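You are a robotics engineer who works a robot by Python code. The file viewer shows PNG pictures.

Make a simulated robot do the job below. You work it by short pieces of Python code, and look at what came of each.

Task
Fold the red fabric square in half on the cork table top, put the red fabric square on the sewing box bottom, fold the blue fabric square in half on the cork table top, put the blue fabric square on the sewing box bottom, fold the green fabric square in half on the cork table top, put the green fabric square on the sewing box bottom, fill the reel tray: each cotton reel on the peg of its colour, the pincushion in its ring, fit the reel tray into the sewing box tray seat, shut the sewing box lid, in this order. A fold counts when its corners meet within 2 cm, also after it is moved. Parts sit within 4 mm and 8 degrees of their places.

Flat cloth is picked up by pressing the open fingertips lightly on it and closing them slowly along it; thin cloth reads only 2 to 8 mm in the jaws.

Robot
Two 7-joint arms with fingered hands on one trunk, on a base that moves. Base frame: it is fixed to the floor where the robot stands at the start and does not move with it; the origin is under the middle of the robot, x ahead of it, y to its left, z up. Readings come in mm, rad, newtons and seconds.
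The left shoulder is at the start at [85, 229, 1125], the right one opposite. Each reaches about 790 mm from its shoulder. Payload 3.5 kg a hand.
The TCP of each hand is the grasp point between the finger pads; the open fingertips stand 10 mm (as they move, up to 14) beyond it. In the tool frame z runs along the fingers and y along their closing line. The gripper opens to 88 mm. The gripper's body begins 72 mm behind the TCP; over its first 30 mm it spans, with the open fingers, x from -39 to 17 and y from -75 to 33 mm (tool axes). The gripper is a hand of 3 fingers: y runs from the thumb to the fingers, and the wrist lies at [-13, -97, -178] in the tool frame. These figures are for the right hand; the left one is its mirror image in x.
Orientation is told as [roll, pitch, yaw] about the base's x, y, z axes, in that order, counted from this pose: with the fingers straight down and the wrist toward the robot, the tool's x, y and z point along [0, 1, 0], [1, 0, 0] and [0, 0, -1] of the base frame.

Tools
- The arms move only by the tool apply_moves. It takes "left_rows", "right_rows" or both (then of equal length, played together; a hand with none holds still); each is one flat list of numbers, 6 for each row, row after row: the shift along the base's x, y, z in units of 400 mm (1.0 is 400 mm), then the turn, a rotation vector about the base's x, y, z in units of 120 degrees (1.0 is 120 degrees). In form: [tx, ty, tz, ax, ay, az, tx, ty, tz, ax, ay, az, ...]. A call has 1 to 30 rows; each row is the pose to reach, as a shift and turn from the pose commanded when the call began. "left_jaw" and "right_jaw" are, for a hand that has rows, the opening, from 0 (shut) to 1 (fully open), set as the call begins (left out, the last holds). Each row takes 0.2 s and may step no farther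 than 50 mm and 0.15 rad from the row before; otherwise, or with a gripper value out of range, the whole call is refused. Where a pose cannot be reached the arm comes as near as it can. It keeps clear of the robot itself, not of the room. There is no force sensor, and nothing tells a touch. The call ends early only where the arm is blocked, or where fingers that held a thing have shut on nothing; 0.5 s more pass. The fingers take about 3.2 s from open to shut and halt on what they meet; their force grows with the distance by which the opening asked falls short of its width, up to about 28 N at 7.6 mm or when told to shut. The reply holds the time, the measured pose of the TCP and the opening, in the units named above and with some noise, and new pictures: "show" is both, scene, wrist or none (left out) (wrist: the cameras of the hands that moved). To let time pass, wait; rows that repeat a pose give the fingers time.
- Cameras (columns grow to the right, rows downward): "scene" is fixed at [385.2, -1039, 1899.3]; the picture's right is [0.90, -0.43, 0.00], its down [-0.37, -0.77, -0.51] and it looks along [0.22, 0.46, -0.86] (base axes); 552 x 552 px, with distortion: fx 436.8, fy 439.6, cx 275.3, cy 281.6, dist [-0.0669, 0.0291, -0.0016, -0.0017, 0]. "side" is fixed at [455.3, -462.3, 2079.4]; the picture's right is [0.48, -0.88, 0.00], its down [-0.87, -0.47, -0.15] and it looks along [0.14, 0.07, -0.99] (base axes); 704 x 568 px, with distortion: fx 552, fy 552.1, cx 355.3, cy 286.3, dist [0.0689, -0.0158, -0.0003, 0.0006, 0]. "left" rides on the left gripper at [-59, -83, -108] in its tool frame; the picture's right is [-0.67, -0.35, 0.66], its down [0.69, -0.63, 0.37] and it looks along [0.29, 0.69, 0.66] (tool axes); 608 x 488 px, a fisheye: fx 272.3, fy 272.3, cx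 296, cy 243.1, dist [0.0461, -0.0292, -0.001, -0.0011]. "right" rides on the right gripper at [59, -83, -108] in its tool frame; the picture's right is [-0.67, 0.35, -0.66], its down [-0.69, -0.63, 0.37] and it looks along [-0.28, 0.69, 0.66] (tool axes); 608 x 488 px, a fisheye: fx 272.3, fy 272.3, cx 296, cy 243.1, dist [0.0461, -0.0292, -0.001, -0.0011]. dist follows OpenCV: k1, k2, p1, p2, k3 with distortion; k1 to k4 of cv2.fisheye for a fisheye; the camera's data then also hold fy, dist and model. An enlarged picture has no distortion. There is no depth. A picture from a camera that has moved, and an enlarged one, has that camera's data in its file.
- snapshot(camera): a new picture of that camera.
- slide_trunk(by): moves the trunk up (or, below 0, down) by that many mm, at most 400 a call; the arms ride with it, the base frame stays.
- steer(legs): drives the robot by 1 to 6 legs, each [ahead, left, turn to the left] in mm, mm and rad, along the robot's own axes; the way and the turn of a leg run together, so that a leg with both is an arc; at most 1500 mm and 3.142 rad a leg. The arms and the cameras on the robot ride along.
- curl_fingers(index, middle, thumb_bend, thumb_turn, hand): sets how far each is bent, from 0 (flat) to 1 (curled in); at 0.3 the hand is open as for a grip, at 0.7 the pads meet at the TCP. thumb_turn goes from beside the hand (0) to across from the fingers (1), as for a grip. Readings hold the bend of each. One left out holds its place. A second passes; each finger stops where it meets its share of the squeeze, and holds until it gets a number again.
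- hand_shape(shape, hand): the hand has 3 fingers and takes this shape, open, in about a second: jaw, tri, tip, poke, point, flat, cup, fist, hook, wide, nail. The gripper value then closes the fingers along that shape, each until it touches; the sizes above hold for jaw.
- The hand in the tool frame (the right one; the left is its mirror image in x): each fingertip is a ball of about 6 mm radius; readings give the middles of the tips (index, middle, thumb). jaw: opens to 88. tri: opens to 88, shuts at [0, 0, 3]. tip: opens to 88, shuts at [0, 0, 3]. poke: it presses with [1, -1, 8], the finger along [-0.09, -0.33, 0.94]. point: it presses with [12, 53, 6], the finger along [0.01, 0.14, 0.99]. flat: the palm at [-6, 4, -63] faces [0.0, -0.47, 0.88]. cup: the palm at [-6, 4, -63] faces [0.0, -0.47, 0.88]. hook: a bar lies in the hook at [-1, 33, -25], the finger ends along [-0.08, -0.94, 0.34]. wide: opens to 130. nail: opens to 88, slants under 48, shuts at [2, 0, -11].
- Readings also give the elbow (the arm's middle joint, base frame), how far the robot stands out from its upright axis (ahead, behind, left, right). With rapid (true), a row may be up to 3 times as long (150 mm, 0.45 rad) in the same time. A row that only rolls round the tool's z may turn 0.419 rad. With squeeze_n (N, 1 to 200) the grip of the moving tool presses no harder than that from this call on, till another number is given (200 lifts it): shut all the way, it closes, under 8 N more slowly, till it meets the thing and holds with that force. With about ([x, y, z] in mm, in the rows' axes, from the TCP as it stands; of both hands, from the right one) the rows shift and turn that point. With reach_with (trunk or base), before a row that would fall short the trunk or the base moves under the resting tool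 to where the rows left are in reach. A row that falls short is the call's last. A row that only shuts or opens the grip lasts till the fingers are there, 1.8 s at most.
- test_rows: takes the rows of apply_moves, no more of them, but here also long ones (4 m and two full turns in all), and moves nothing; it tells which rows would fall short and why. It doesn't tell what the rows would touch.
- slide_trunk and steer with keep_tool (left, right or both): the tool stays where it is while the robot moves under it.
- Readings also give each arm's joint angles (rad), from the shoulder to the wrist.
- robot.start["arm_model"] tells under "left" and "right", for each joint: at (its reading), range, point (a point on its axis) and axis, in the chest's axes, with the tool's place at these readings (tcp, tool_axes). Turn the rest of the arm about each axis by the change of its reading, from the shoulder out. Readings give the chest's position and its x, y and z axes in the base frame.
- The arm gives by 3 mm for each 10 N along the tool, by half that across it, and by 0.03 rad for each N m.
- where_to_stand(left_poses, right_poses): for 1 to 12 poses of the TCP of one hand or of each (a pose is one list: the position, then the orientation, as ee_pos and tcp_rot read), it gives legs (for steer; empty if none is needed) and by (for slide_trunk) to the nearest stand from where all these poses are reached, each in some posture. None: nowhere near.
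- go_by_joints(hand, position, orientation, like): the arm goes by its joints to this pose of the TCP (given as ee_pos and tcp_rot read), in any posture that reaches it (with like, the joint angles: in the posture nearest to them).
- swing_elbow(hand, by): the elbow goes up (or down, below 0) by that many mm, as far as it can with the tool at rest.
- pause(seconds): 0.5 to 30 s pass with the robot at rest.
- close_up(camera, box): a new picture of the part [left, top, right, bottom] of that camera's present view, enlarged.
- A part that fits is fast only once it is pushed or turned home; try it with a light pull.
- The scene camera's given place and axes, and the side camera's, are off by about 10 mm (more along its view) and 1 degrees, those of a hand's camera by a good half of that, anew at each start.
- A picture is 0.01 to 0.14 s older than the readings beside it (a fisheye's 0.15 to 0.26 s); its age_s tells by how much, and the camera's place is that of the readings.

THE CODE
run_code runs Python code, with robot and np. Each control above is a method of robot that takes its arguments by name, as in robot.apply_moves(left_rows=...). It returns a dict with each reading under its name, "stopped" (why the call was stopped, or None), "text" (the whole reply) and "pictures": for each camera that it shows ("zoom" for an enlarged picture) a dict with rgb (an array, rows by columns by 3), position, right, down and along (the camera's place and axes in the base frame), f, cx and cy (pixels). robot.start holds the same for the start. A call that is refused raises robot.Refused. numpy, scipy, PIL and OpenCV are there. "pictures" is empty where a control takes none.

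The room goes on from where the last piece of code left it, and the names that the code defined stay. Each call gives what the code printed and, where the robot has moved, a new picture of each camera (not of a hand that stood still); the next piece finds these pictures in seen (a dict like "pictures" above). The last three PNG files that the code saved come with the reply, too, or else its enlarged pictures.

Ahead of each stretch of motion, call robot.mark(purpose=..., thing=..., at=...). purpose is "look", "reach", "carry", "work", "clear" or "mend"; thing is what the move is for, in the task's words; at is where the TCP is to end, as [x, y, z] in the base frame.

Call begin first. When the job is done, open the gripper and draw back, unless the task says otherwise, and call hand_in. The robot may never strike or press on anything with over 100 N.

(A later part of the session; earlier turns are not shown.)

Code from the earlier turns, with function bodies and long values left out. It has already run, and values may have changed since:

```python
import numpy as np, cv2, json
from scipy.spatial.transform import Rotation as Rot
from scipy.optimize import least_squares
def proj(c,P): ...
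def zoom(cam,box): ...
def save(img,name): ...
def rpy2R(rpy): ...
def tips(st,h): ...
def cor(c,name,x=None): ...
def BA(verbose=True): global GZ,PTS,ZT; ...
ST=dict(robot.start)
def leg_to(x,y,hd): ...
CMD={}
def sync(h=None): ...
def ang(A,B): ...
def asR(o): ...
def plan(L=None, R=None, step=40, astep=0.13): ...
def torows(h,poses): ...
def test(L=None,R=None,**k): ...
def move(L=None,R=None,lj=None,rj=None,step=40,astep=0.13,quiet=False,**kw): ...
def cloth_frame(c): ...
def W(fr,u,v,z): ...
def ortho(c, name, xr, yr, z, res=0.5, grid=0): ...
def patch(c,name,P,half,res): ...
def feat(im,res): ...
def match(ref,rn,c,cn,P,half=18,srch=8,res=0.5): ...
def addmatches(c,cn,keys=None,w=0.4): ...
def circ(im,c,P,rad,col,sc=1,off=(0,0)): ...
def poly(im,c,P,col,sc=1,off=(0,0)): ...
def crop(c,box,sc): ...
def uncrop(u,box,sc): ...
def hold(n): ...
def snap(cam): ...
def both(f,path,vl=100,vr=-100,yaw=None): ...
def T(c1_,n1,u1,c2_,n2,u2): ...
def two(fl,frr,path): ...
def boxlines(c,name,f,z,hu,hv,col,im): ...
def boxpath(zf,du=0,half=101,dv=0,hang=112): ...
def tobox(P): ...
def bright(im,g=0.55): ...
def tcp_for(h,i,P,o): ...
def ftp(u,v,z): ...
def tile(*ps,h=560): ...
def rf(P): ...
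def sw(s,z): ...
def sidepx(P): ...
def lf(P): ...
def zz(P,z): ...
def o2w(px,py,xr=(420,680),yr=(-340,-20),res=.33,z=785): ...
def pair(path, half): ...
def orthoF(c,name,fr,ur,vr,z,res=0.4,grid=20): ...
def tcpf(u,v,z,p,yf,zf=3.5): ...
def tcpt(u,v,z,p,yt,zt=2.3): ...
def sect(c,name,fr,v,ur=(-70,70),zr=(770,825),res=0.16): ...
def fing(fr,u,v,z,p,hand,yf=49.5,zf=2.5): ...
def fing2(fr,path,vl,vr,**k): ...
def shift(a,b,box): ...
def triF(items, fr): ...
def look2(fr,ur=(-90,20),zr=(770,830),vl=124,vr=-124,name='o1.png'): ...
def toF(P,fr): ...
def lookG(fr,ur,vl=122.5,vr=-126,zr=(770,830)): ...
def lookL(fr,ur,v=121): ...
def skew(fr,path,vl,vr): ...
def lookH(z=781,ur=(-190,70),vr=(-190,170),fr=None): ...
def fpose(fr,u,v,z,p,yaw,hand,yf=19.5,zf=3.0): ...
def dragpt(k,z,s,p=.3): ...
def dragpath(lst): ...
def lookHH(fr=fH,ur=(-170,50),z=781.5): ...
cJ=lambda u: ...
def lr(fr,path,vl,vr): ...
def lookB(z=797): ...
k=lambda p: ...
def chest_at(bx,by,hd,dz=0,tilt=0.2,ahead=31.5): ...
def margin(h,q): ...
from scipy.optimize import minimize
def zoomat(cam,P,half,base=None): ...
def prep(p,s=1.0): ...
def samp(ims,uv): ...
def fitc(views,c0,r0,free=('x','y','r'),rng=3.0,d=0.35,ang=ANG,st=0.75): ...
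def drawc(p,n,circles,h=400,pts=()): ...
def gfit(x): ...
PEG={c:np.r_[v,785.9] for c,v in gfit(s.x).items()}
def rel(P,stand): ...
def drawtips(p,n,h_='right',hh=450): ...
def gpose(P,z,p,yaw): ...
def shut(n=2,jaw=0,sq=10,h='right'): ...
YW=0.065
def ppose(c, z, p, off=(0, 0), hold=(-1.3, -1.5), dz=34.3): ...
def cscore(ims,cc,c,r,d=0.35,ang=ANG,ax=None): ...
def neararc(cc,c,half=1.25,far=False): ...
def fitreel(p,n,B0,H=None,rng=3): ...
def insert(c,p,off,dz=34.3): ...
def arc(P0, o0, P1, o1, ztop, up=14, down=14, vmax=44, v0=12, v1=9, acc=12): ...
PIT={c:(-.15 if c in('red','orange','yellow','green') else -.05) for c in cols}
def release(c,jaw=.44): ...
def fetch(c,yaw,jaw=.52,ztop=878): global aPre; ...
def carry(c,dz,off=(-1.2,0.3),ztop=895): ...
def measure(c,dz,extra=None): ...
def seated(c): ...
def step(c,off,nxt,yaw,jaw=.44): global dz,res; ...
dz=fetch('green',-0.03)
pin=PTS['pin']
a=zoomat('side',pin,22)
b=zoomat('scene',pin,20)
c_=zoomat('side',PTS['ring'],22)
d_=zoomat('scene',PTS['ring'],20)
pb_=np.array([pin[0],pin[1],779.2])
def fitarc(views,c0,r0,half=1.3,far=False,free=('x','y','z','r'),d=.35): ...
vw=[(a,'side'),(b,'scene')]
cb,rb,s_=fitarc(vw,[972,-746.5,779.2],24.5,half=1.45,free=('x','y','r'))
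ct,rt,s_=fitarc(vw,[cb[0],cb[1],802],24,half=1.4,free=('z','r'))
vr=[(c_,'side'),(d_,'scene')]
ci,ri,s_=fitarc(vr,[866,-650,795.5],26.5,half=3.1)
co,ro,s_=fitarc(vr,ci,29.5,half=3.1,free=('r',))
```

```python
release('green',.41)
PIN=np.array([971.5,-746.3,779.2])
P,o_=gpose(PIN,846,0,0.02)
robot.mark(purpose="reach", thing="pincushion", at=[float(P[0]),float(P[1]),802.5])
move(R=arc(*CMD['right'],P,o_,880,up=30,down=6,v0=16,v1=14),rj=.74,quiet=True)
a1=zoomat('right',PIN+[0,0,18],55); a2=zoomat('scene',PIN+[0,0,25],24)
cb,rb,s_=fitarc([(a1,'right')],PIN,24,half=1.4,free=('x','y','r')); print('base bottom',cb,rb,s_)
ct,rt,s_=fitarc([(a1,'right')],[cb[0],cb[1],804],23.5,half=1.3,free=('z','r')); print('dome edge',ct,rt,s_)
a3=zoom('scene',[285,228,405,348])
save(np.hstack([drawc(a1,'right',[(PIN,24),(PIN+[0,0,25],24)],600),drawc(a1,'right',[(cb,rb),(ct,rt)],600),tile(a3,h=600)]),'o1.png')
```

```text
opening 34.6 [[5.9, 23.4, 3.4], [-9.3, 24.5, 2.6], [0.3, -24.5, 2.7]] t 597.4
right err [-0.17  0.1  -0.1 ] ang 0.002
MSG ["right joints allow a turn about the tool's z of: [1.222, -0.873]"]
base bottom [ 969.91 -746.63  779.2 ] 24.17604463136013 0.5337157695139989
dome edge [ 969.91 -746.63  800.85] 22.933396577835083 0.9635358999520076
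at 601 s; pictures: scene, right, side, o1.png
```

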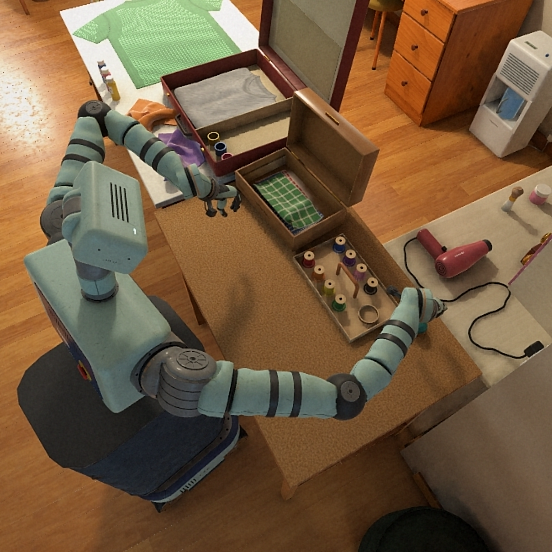

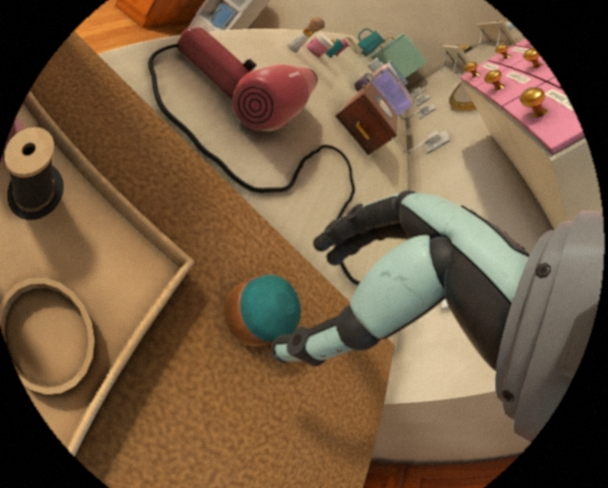

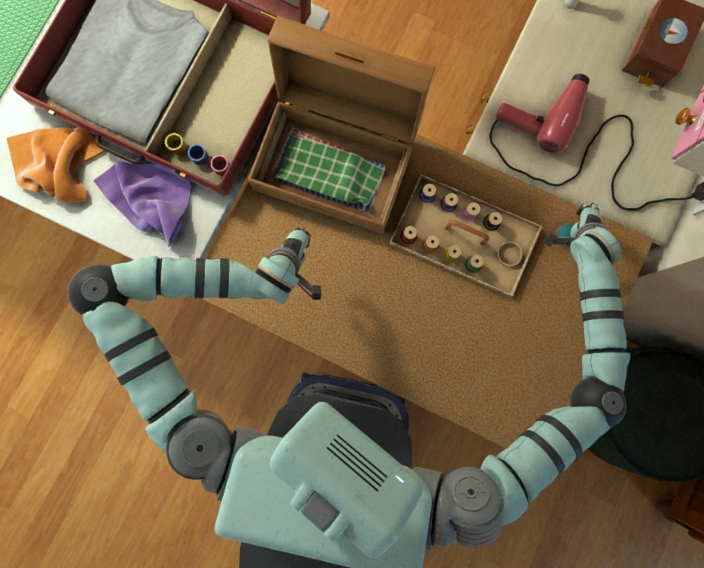

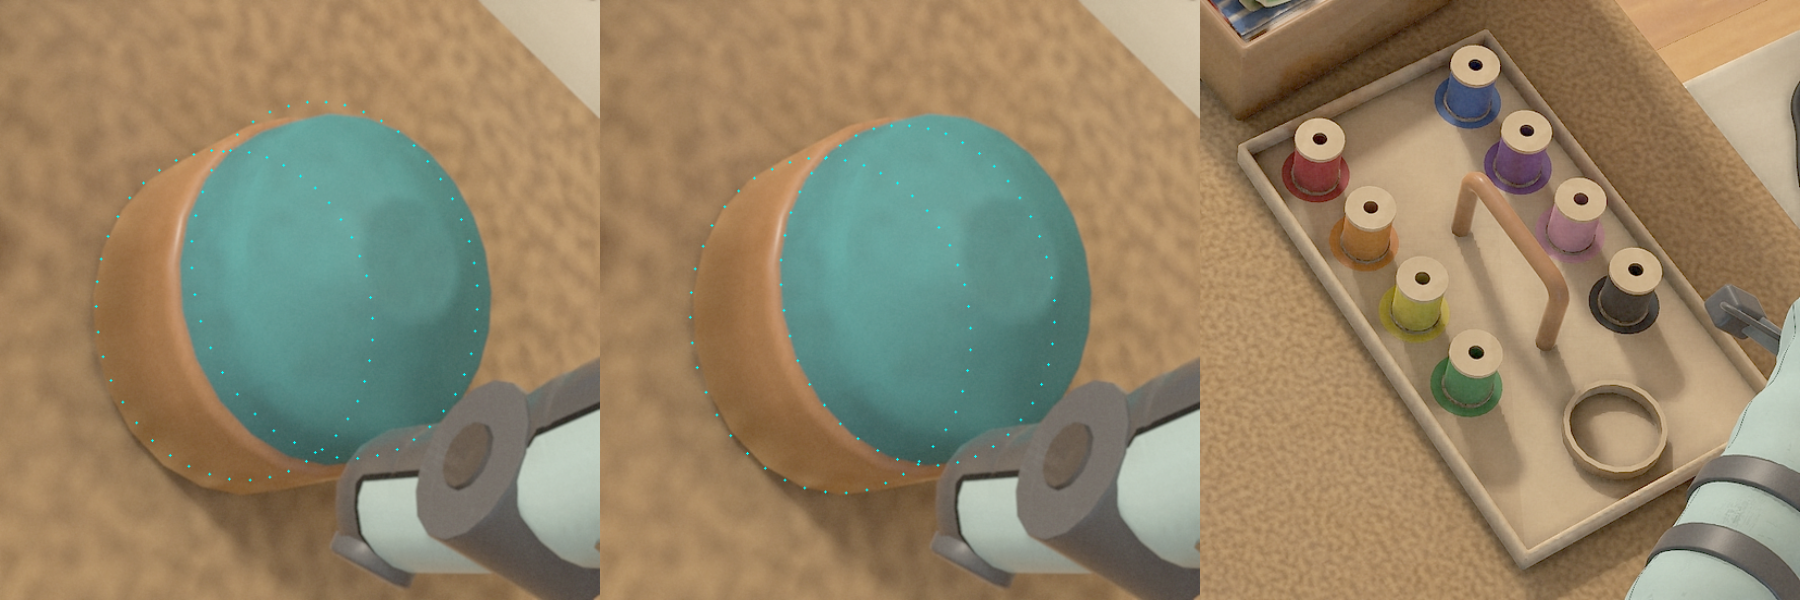

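```python
PIN=np.array([970.4,-746.5,779.2])
move(R=[(*gpose(PIN,812,0,0.02),17),(*gpose(PIN,800.8,0,0.02),6)],quiet=True)
shut(1,0,10)
dzp=ST['right_ee_pos'][2]-779.2
a0=zoom('right',[215,215,385,385])
RING=np.array([865.2,-650.3,797.0]); PEG['ring']=RING
P,o_=ppose('ring',805,0,(-1.0,0.0),dz=dzp)
robot.mark(purpose="carry", thing="pincushion", at=[float(x) for x in P-[0,0,19]])
if 38<ST['right_opening']<52:
    move(R=arc(*CMD['right'],P,o_,850,up=22,down=8,v0=8,v1=8,acc=10),quiet=True)
    print(ST['right_opening'],ST['right_fingertips'])
    a1=zoom('right',[205,215,385,395]); a2=zoomat('scene',RING+[0,0,15],28)
    Bp=np.array([RING[0],RING[1],ST['right_ee_pos'][2]-dzp])
    save(np.hstack([drawc(p,n,[(RING,26.3),(Bp,24.2)],640) for p,n in ((a1,'right'),(a2,'scene'))]+[tile(a0,h=640)[:,:520]]),'o1.png')
```

```text
right err [ 0.23  0.1  -0.7 ] ang 0.002
MSG ["right joints allow a turn about the tool's z of: [1.047, -0.698]"]
opening 40.7 [[5.0, 25.1, 3.6], [-9.1, 25.1, 3.1], [0.2, -29.1, 2.7]] t 603.9
right err [-0.41  0.11  0.3 ] ang 0.004
MSG ["right joints allow a turn about the tool's z of: [1.222, -1.92]"]
40.3 [[5.0, 25.1, 3.6], [-9.1, 24.7, 2.9], [-0.6, -29.1, 2.1]]
at 606 s; pictures: scene, right, side, o1.png
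```

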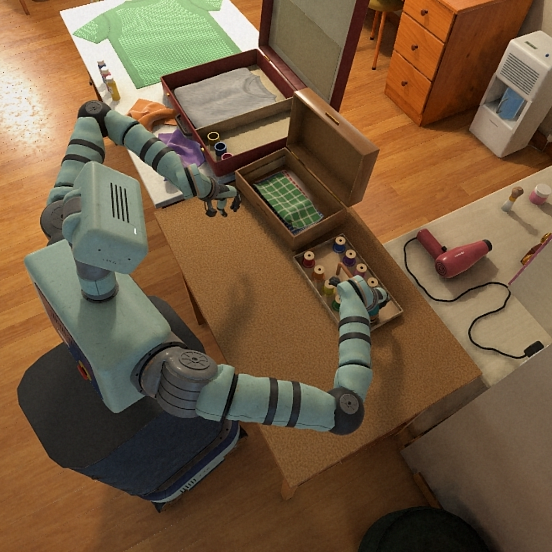

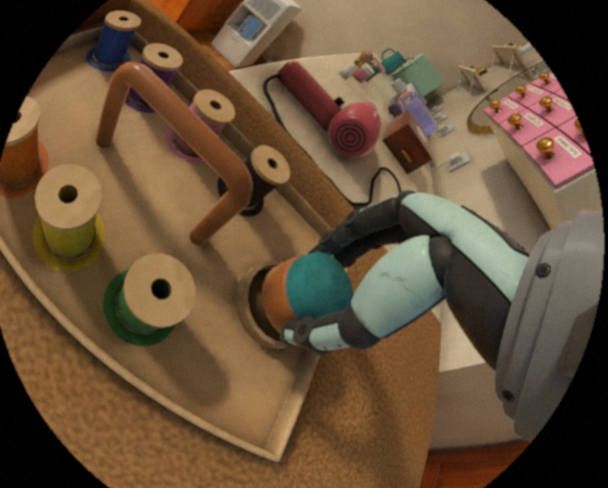

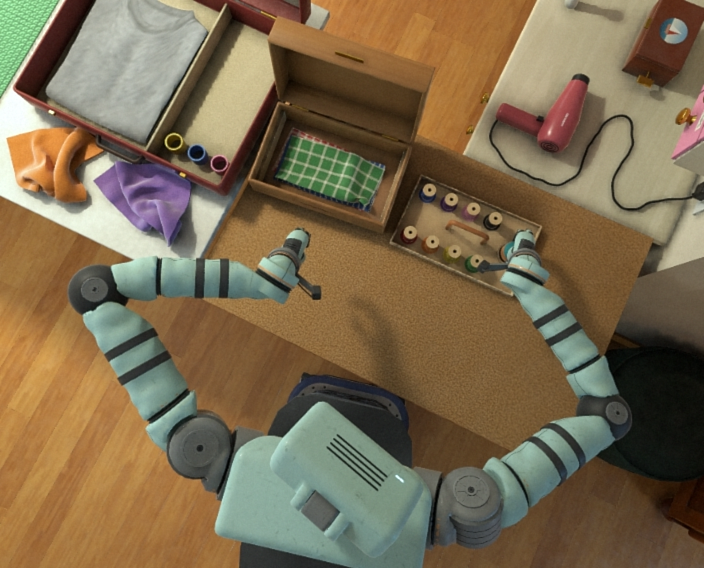

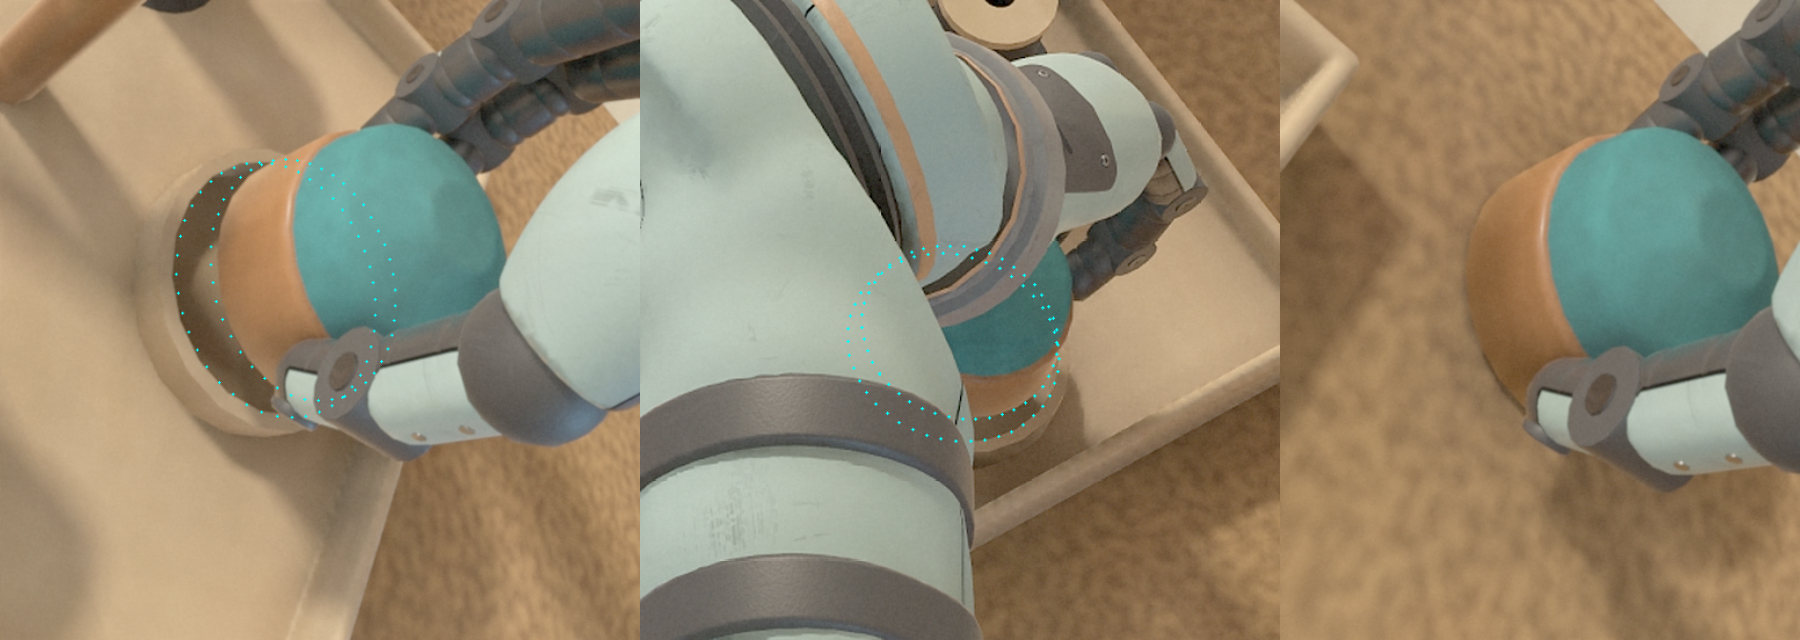

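```python
out=[]
for p,n in ((a1,'right'),(a2,'scene')):
    hf=1.15 if n=='right' else 0.7
    ci,ri,s1=fitarc([(p,n)],RING,26.3,half=hf,free=('x','y'),d=.25)
    cb,rb,s2=fitarc([(p,n)],Bp+[.5,-.5,0],24.2,half=hf*.9,free=('x','y'),d=.25)
    print(n,'ring',np.round(ci-RING,2),'base-ring',np.round(cb-ci,2),s1,s2)
    out.append(drawc(p,n,[(ci,26.3),(cb,24.2)],700))
save(np.hstack(out),'o1.png')
```

```text
right ring [-0.13  0.75  0.  ] base-ring [ 0.52 -2.08  8.3 ] 0.8959551190438079 0.609061329553807
scene ring [12.22 -5.19  0.  ] base-ring [-9.8   4.82  8.3 ] 0.3701481796788372 0.4045592616198062
at 606 s; pictures: o1.png
```

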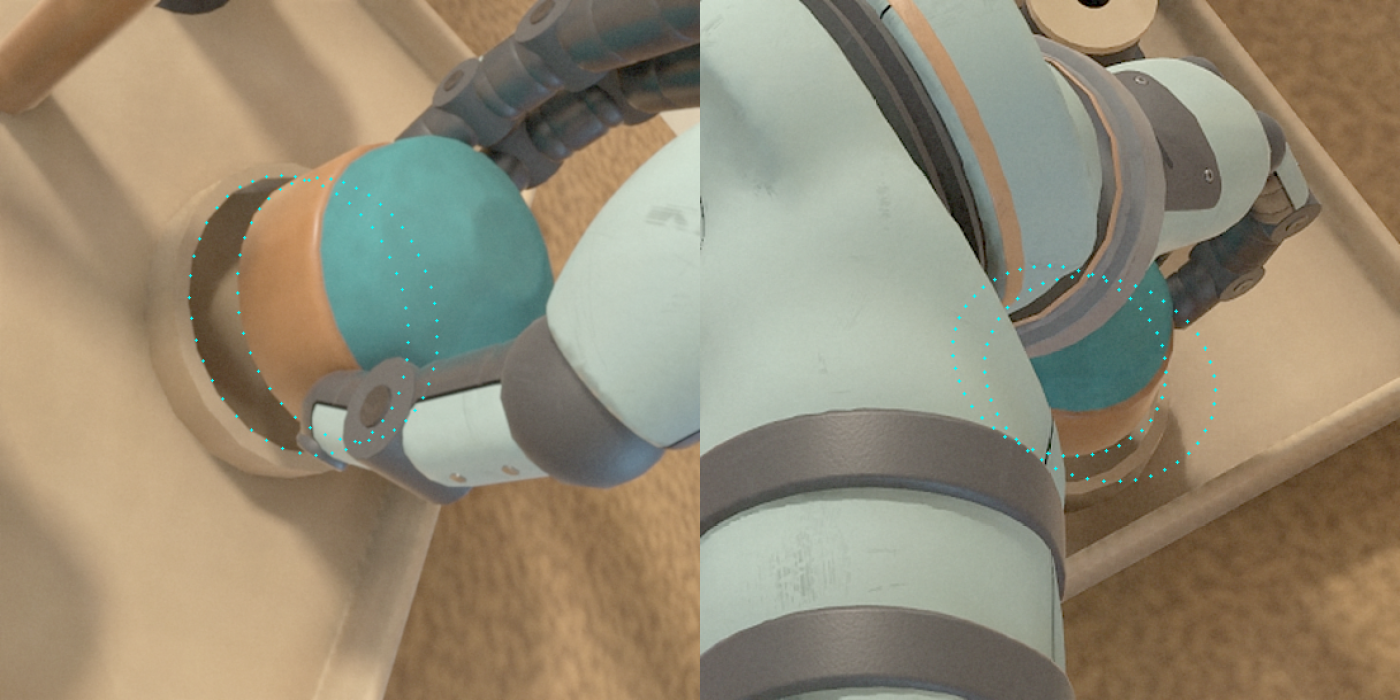

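```python
off=(-0.8,1.5)
move(R=[(*ppose('ring',799,0,off,dz=dzp),3),(*ppose('ring',793,0,off,dz=dzp),3),(*ppose('ring',786.2,0,off,dz=dzp),3.5)],quiet=True)
print(ST['right_opening'],ST['right_fingertips'])
a1=zoom('right',[205,215,385,395]); a2=zoomat('scene',RING+[0,0,10],28)
Bp=np.array([RING[0],RING[1],785.5])
save(np.hstack([drawc(p,n,[(RING,26.3),(Bp+[0,0,21.6],23)],640) for p,n in ((a1,'right'),(a2,'scene'))]),'o1.png')
```

```text
right err [0.29 0.01 4.  ] ang 0.006
MSG ["right joints allow a turn about the tool's z of: [1.222, -1.92]"]
40.7 [[5.0, 25.1, 3.6], [-9.1, 24.7, 2.9], [-0.6, -29.1, 2.1]]
at 608 s; pictures: scene, right, side, o1.png
```

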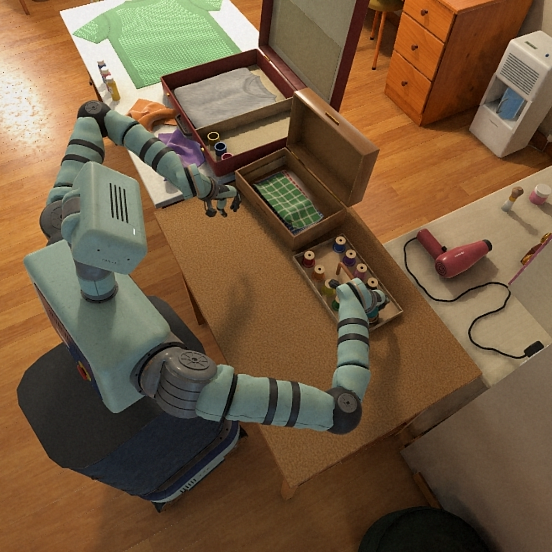

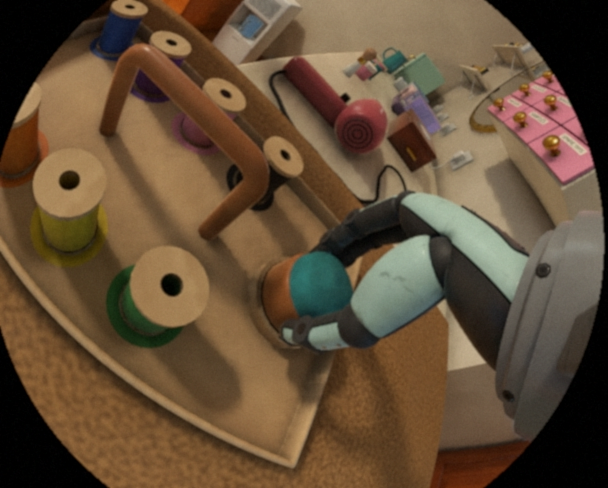

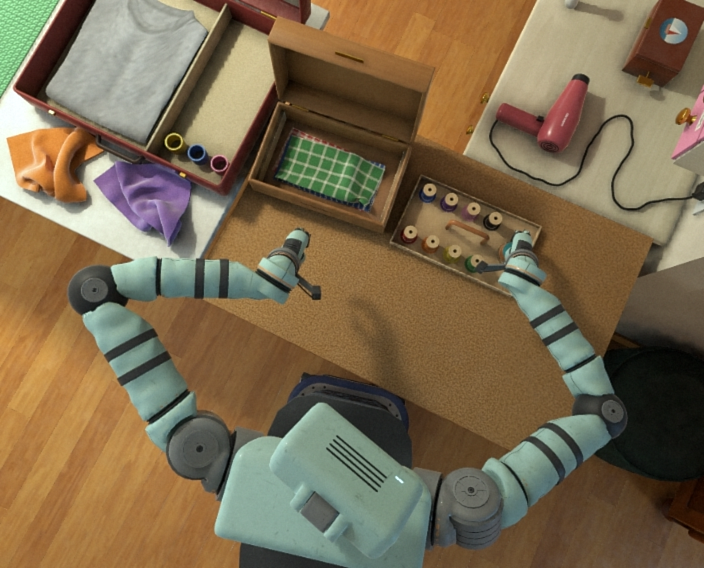

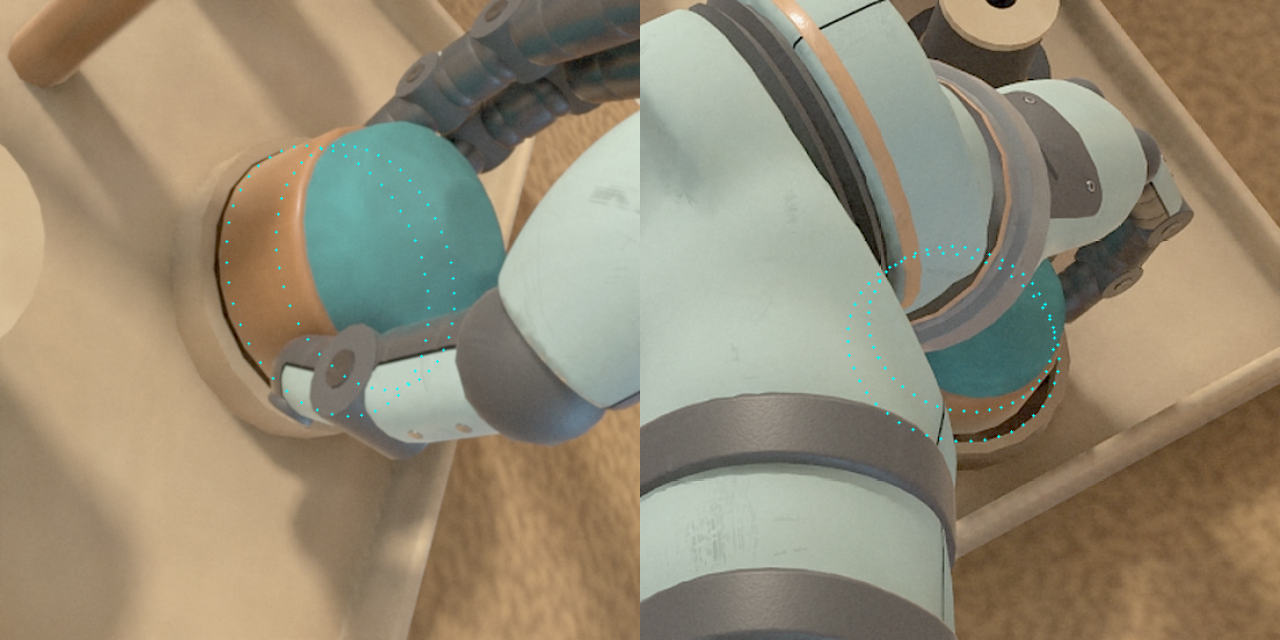

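```python
robot.mark(purpose="clear", thing="pincushion", at=[float(x) for x in CMD['right'][0]+[0,0,60]])
move(R=[(*ppose('ring',790.6,0,off,dz=dzp),5)],quiet=True)
shut(1,.66)
P0=CMD['right'][0]
move(R=[(P0+[0,0,18],None,9),(P0+[0,0,62],None,22)],quiet=True)
a1=zoomat('right',RING+[0,0,10],50); a2=zoomat('scene',RING+[0,0,10],28)
save(np.hstack([drawc(p,n,[(RING,26.3),(Bp+[0,0,21.6],23)],640) for p,n in ((a1,'right'),(a2,'scene'))]),'o1.png')
```

```text
right err [-0.31 -0.09  0.8 ] ang 0.004
MSG ["right joints allow a turn about the tool's z of: [1.222, -1.92]"]
opening 56.8 [[5.9, 33.9, 3.8], [-10.0, 34.3, 3.8], [0.4, -35.6, 2.6]] t 609.4
right err [-0.31  0.11  0.4 ] ang 0.004
MSG ["right joints allow a turn about the tool's z of: [1.222, -2.094]"]
at 611 s; pictures: scene, right, side, o1.png
```

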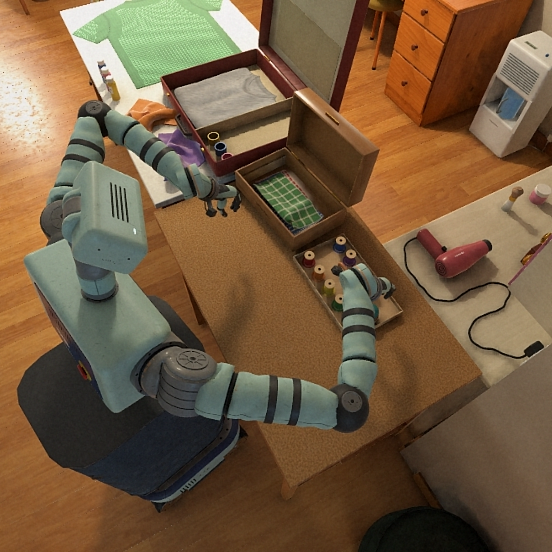

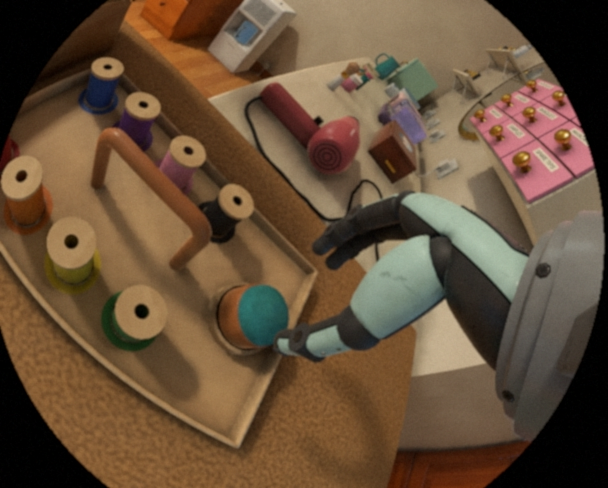

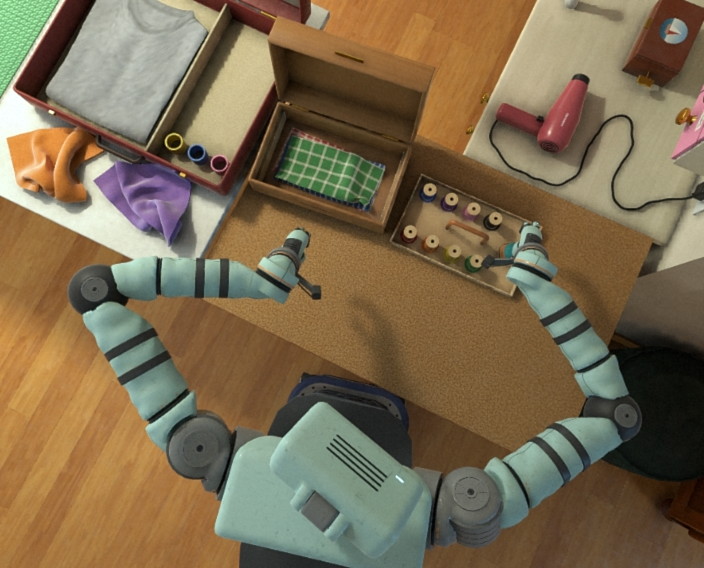

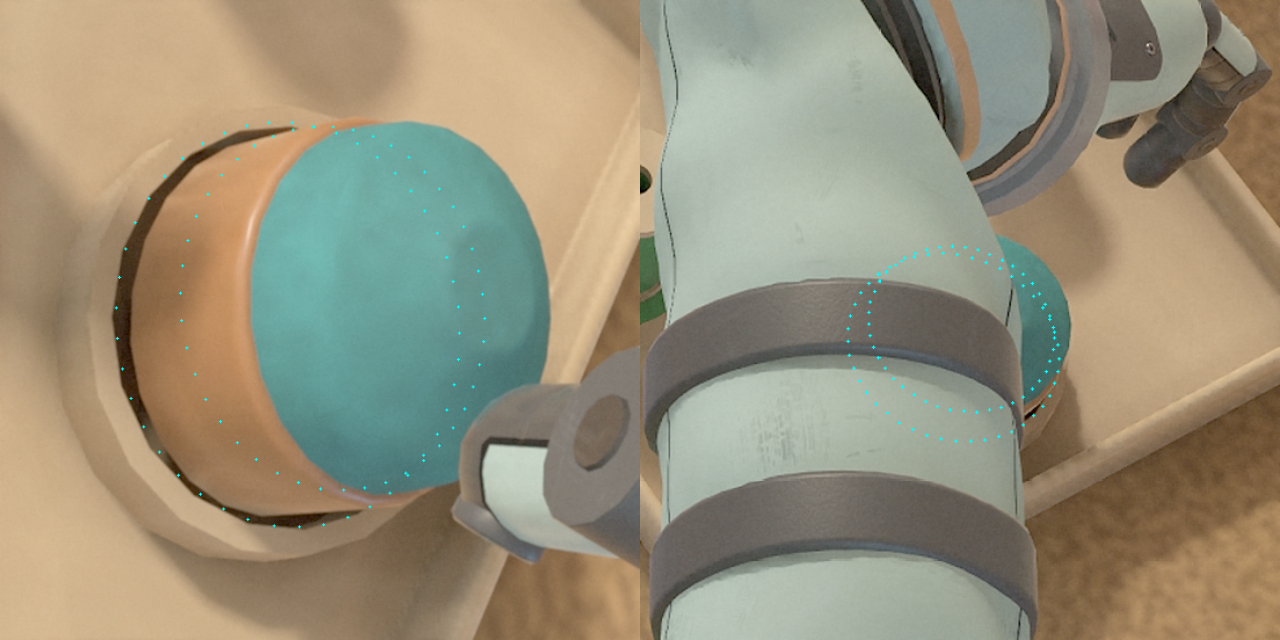

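```python
a3=zoomat('side',RING+[0,0,10],24); a4=zoomat('left',RING+[0,0,10],26); a5=zoomat('right',RING+[0,0,10],42)
save(np.hstack([drawc(p,n,[(RING,26.3),(Bp+[0,0,21.6],23)],600,[Bp+[0,0,40]]) for p,n in ((a3,'side'),(a4,'left'),(a5,'right'))]),'o1.png')
save(np.hstack([tile(a4,h=600),tile(a5,h=600)]),'o2.png')
```

```text
at 611 s; pictures: o1.png, o2.png
```

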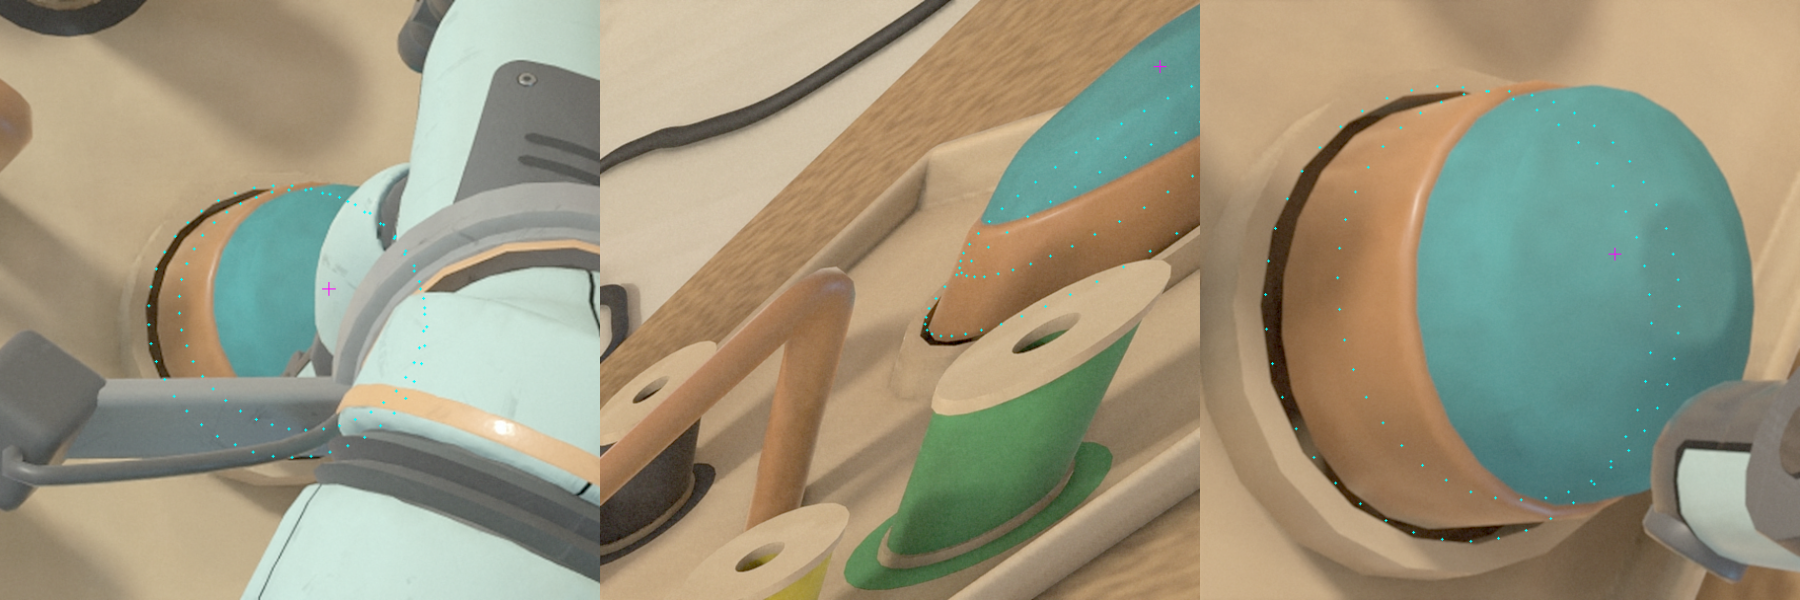

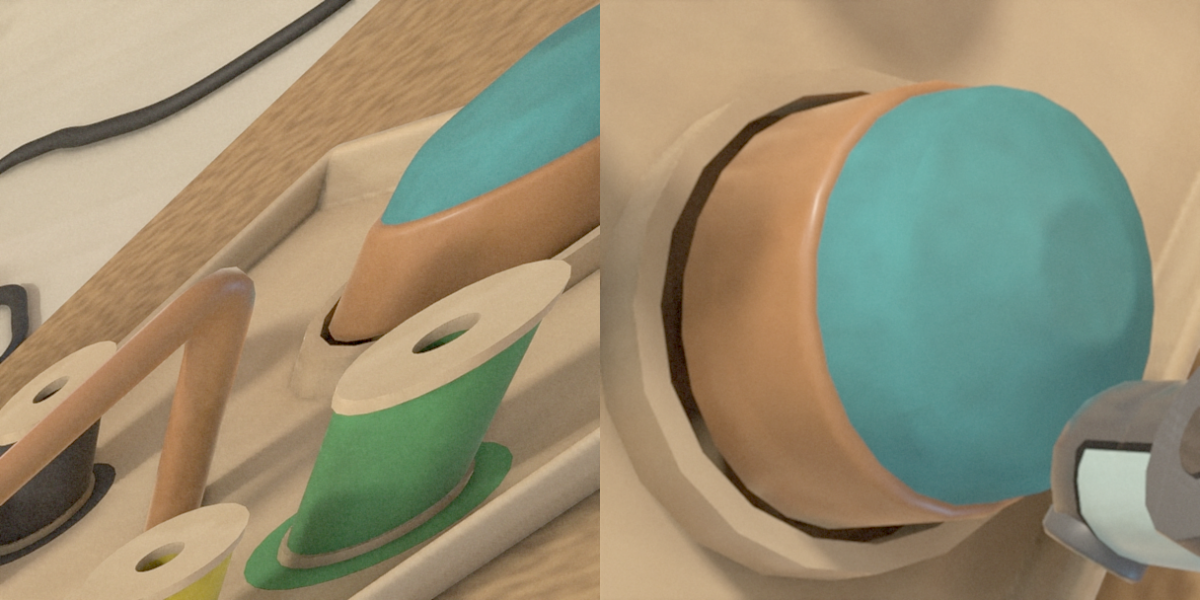

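```python
def tealedge(p,n,box=None):
    im=cv2.GaussianBlur(p['rgb'].astype(np.float32),(0,0),1.0); R_,G_,B_=im[...,0],im[...,1],im[...,2]
    teal=((G_>R_*1.25)&(B_>R_*1.15)).astype(np.uint8); wood=((R_>G_*1.28)&(R_>B_*1.8)).astype(np.uint8)
    nlab,lab,st,_=cv2.connectedComponentsWithStats(teal); teal=(lab==1+np.argmax(st[1:,4])).astype(np.uint8)
    cs,_=cv2.findContours(teal,cv2.RETR_EXTERNAL,cv2.CHAIN_APPROX_NONE); c=max(cs,key=len)[:,0]
    wd=cv2.dilate(wood,np.ones((13,13),np.uint8)); return c[wd[c[:,1],c[:,0]]>0].astype(float)
a2=zoomat('scene',RING+[0,0,10],20); a4=zoomat('left',RING+[0,0,22],34)
VW=[(a5,'right'),(a3,'side'),(a4,'left'),(a2,'scene')]
E=[tealedge(p,n) for p,n in VW]; print([len(e) for e in E])
out=[]
for (p,n),e in zip(VW,E):
    im=np.ascontiguousarray(bright(p['rgb']).astype(np.uint8))
    for q in e[::4]: cv2.circle(im,(int(q[0]),int(q[1])),1,(255,255,0),-1)
    out.append(cv2.resize(im,(int(im.shape[1]*450/im.shape[0]),450)))
save(np.hstack(out),'o1.png')
```

```text
[987, 235, 402, 240]
at 611 s; pictures: o1.png
```

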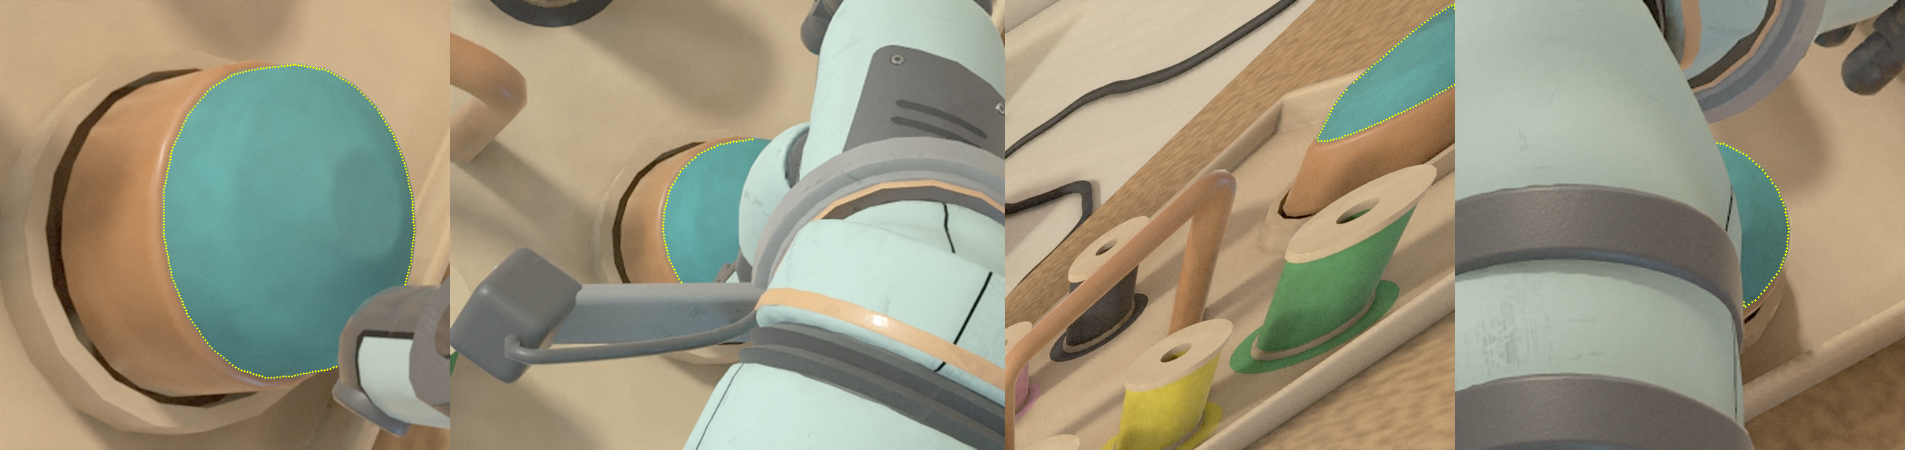

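```python
ph=np.linspace(0,2*np.pi,48,endpoint=False); el_=np.linspace(0,np.pi/2,10)
UN=np.array([[np.cos(e)*np.cos(f),np.cos(e)*np.sin(f),np.sin(e)] for e in el_ for f in ph])
def domeres(VW,E,c,tilt,ra,hh):
    P=Rot.from_rotvec([tilt[0],tilt[1],0]).apply(UN*[ra,ra,hh])+c; r=[]
    for (p,n),e in zip(VW,E):
        cc=cor(p,n); uv=proj(cc,P).astype(np.float32); hull=cv2.convexHull(uv)
        sc=np.linalg.norm(proj(cc,c[None]+[0,0,0])[0]-proj(cc,c[None]+cc['down'])[0])
        r+= [cv2.pointPolygonTest(hull,(float(x),float(y_)),True)/sc for x,y_ in e[::8]]
    return np.array(r)
VW0=[(a,'side'),(b,'scene')]; E0=[tealedge(p,n) for p,n in VW0]
s0=least_squares(lambda x:domeres(VW0,E0,x[:3],(0,0),x[3],x[4]),[970.5,-746,801,23,19],diff_step=1e-4,loss='soft_l1',f_scale=.3); print('table',s0.x,np.std(s0.fun))
for sel in ([0,1,2,3],[0,1,3],[0,3]):
    V2=[VW[i] for i in sel]; E2=[E[i] for i in sel]
    s1=least_squares(lambda x:domeres(V2,E2,x[:3],(x[3]-1,x[4]-1),s0.x[3],s0.x[4]),[866,-651,815,1,1],diff_step=[1e-4,1e-4,1e-4,3e-3,3e-3],loss='soft_l1',f_scale=.3)
    tl=s1.x[3:]-1; ax=Rot.from_rotvec([tl[0],tl[1],0]).apply([0,0,1]); bot=s1.x[:3]-ax*(s0.x[2]-779.2)
    print(sel,np.round(s1.x[:3],1),'tilt deg',np.round(np.degrees(tl),1),'bottom centre',np.round(bot,1),round(np.std(s1.fun),2))
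```

```text
table [ 969.78 -746.09  804.03   22.77   23.4 ] 0.19559154335851636
[0, 1, 2, 3] [ 866.7 -653.2  808.9] tilt deg [16.3  8.1] bottom centre [ 863.3 -646.3  785.4] 0.91
[0, 1, 3] [ 865.2 -652.4  812.1] tilt deg [68.2 77.4] bottom centre [ 847.1 -636.4  817.8] 1.87
[0, 3] [ 866.3 -652.8  810.4] tilt deg [16.2  7.4] bottom centre [ 863.2 -645.9  786.8] 0.56
at 611 s; pictures: none, as the robot has not moved
```

```python
def unwrap(p,n,c,r,half=1.45,zr=(780,832),res=.1):
    cc=cor(p,n); d=cc['position']-np.r_[c[:2],0]; a0=np.arctan2(d[1],d[0])
    an=a0+np.linspace(-half,half,440); zs=np.arange(zr[1],zr[0],-res)
    Zz,Aa=np.meshgrid(zs,an,indexing='ij'); P=np.c_[c[0]+r*np.cos(Aa.ravel()),c[1]+r*np.sin(Aa.ravel()),Zz.ravel()]
    uv=proj(cc,P).astype(np.float32)
    im=cv2.remap(np.ascontiguousarray(bright(p['rgb']).astype(np.uint8)),uv[:,0].reshape(Zz.shape),uv[:,1].reshape(Zz.shape),cv2.INTER_CUBIC)
    for z in range(785,831,5):
        k=int((zr[1]-z)/res); cv2.putText(im,str(z),(2,k+4),0,.38,(255,255,0),1)
        for x in range(40,440,40): cv2.drawMarker(im,(x,k),(0,255,255),cv2.MARKER_CROSS,5,1)
    cv2.putText(im,'%s az %.0f'%(n,np.degrees(a0)),(150,14),0,.5,(255,255,0),1)
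    return im
a6=zoomat('left',RING+[-10,0,8],44)
save(np.hstack([unwrap(a6,'left',RING,24.3),unwrap(a5,'right',RING,24.3),unwrap(a3,'side',RING,24.3),unwrap(a2,'scene',RING,24.3)]),'o1.png')
save(np.hstack([unwrap(a6,'left',PEG['green'],14.5),unwrap(a,'side',np.array([969.8,-746.1,0]),24.3,zr=(774,826)),unwrap(b,'scene',np.array([969.8,-746.1,0]),24.3,zr=(774,826)),tile(a6,h=520)]),'o2.png')
```

```text
at 611 s; pictures: o1.png, o2.png
```

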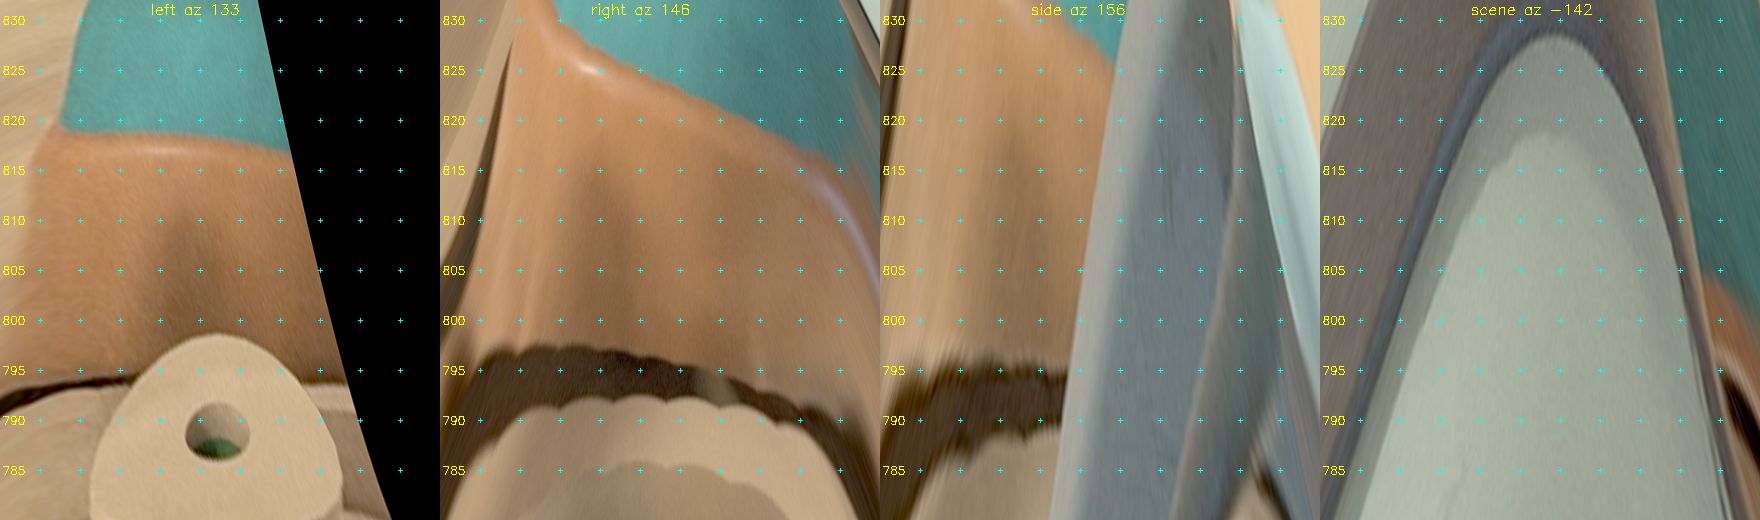

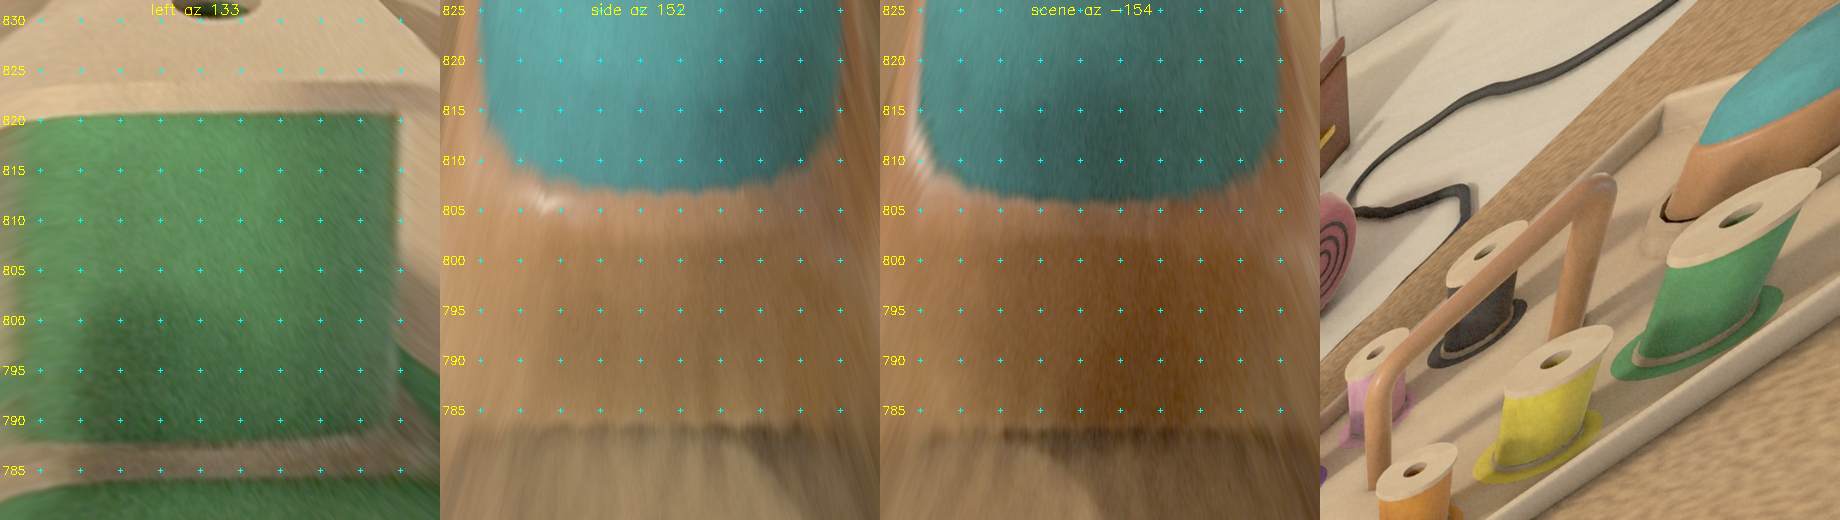

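```python
az=np.radians(115); e_=np.array([np.cos(az),np.sin(az),0]); o_=[0,0,YW]
def npose(r,z): 
    ball=np.array([RING[0],RING[1],z])+r*e_; return ball-rpy2R(o_)@np.array([-9.2,3.5,3.2]),o_
robot.mark(purpose="mend", thing="pincushion", at=[float(x) for x in npose(26,810)[0]])
move(R=[(*npose(35,848),5),(*npose(35,822),13),(*npose(34,811),5.5)],rj=0,squeeze_n=7,quiet=True)
print(tips(ST,'right'))
a5=zoom('right',[215,215,395,395]); a2=zoomat('scene',RING+[0,0,15],26); a6=zoomat('left',RING+[-10,10,12],30)
save(tile(a5,a2,a6),'o1.png')
```

```text
right err [-0.84  0.23  0.3 ] ang 0.004
MSG ["right joints allow a turn about the tool's z of: [1.047, -2.094]"]
[[ 848.66 -604.62  810.2 ]
 [ 847.32 -618.73  811.  ]
 [ 840.71 -610.62  812.1 ]]
at 614 s; pictures: scene, right, side, o1.png
```

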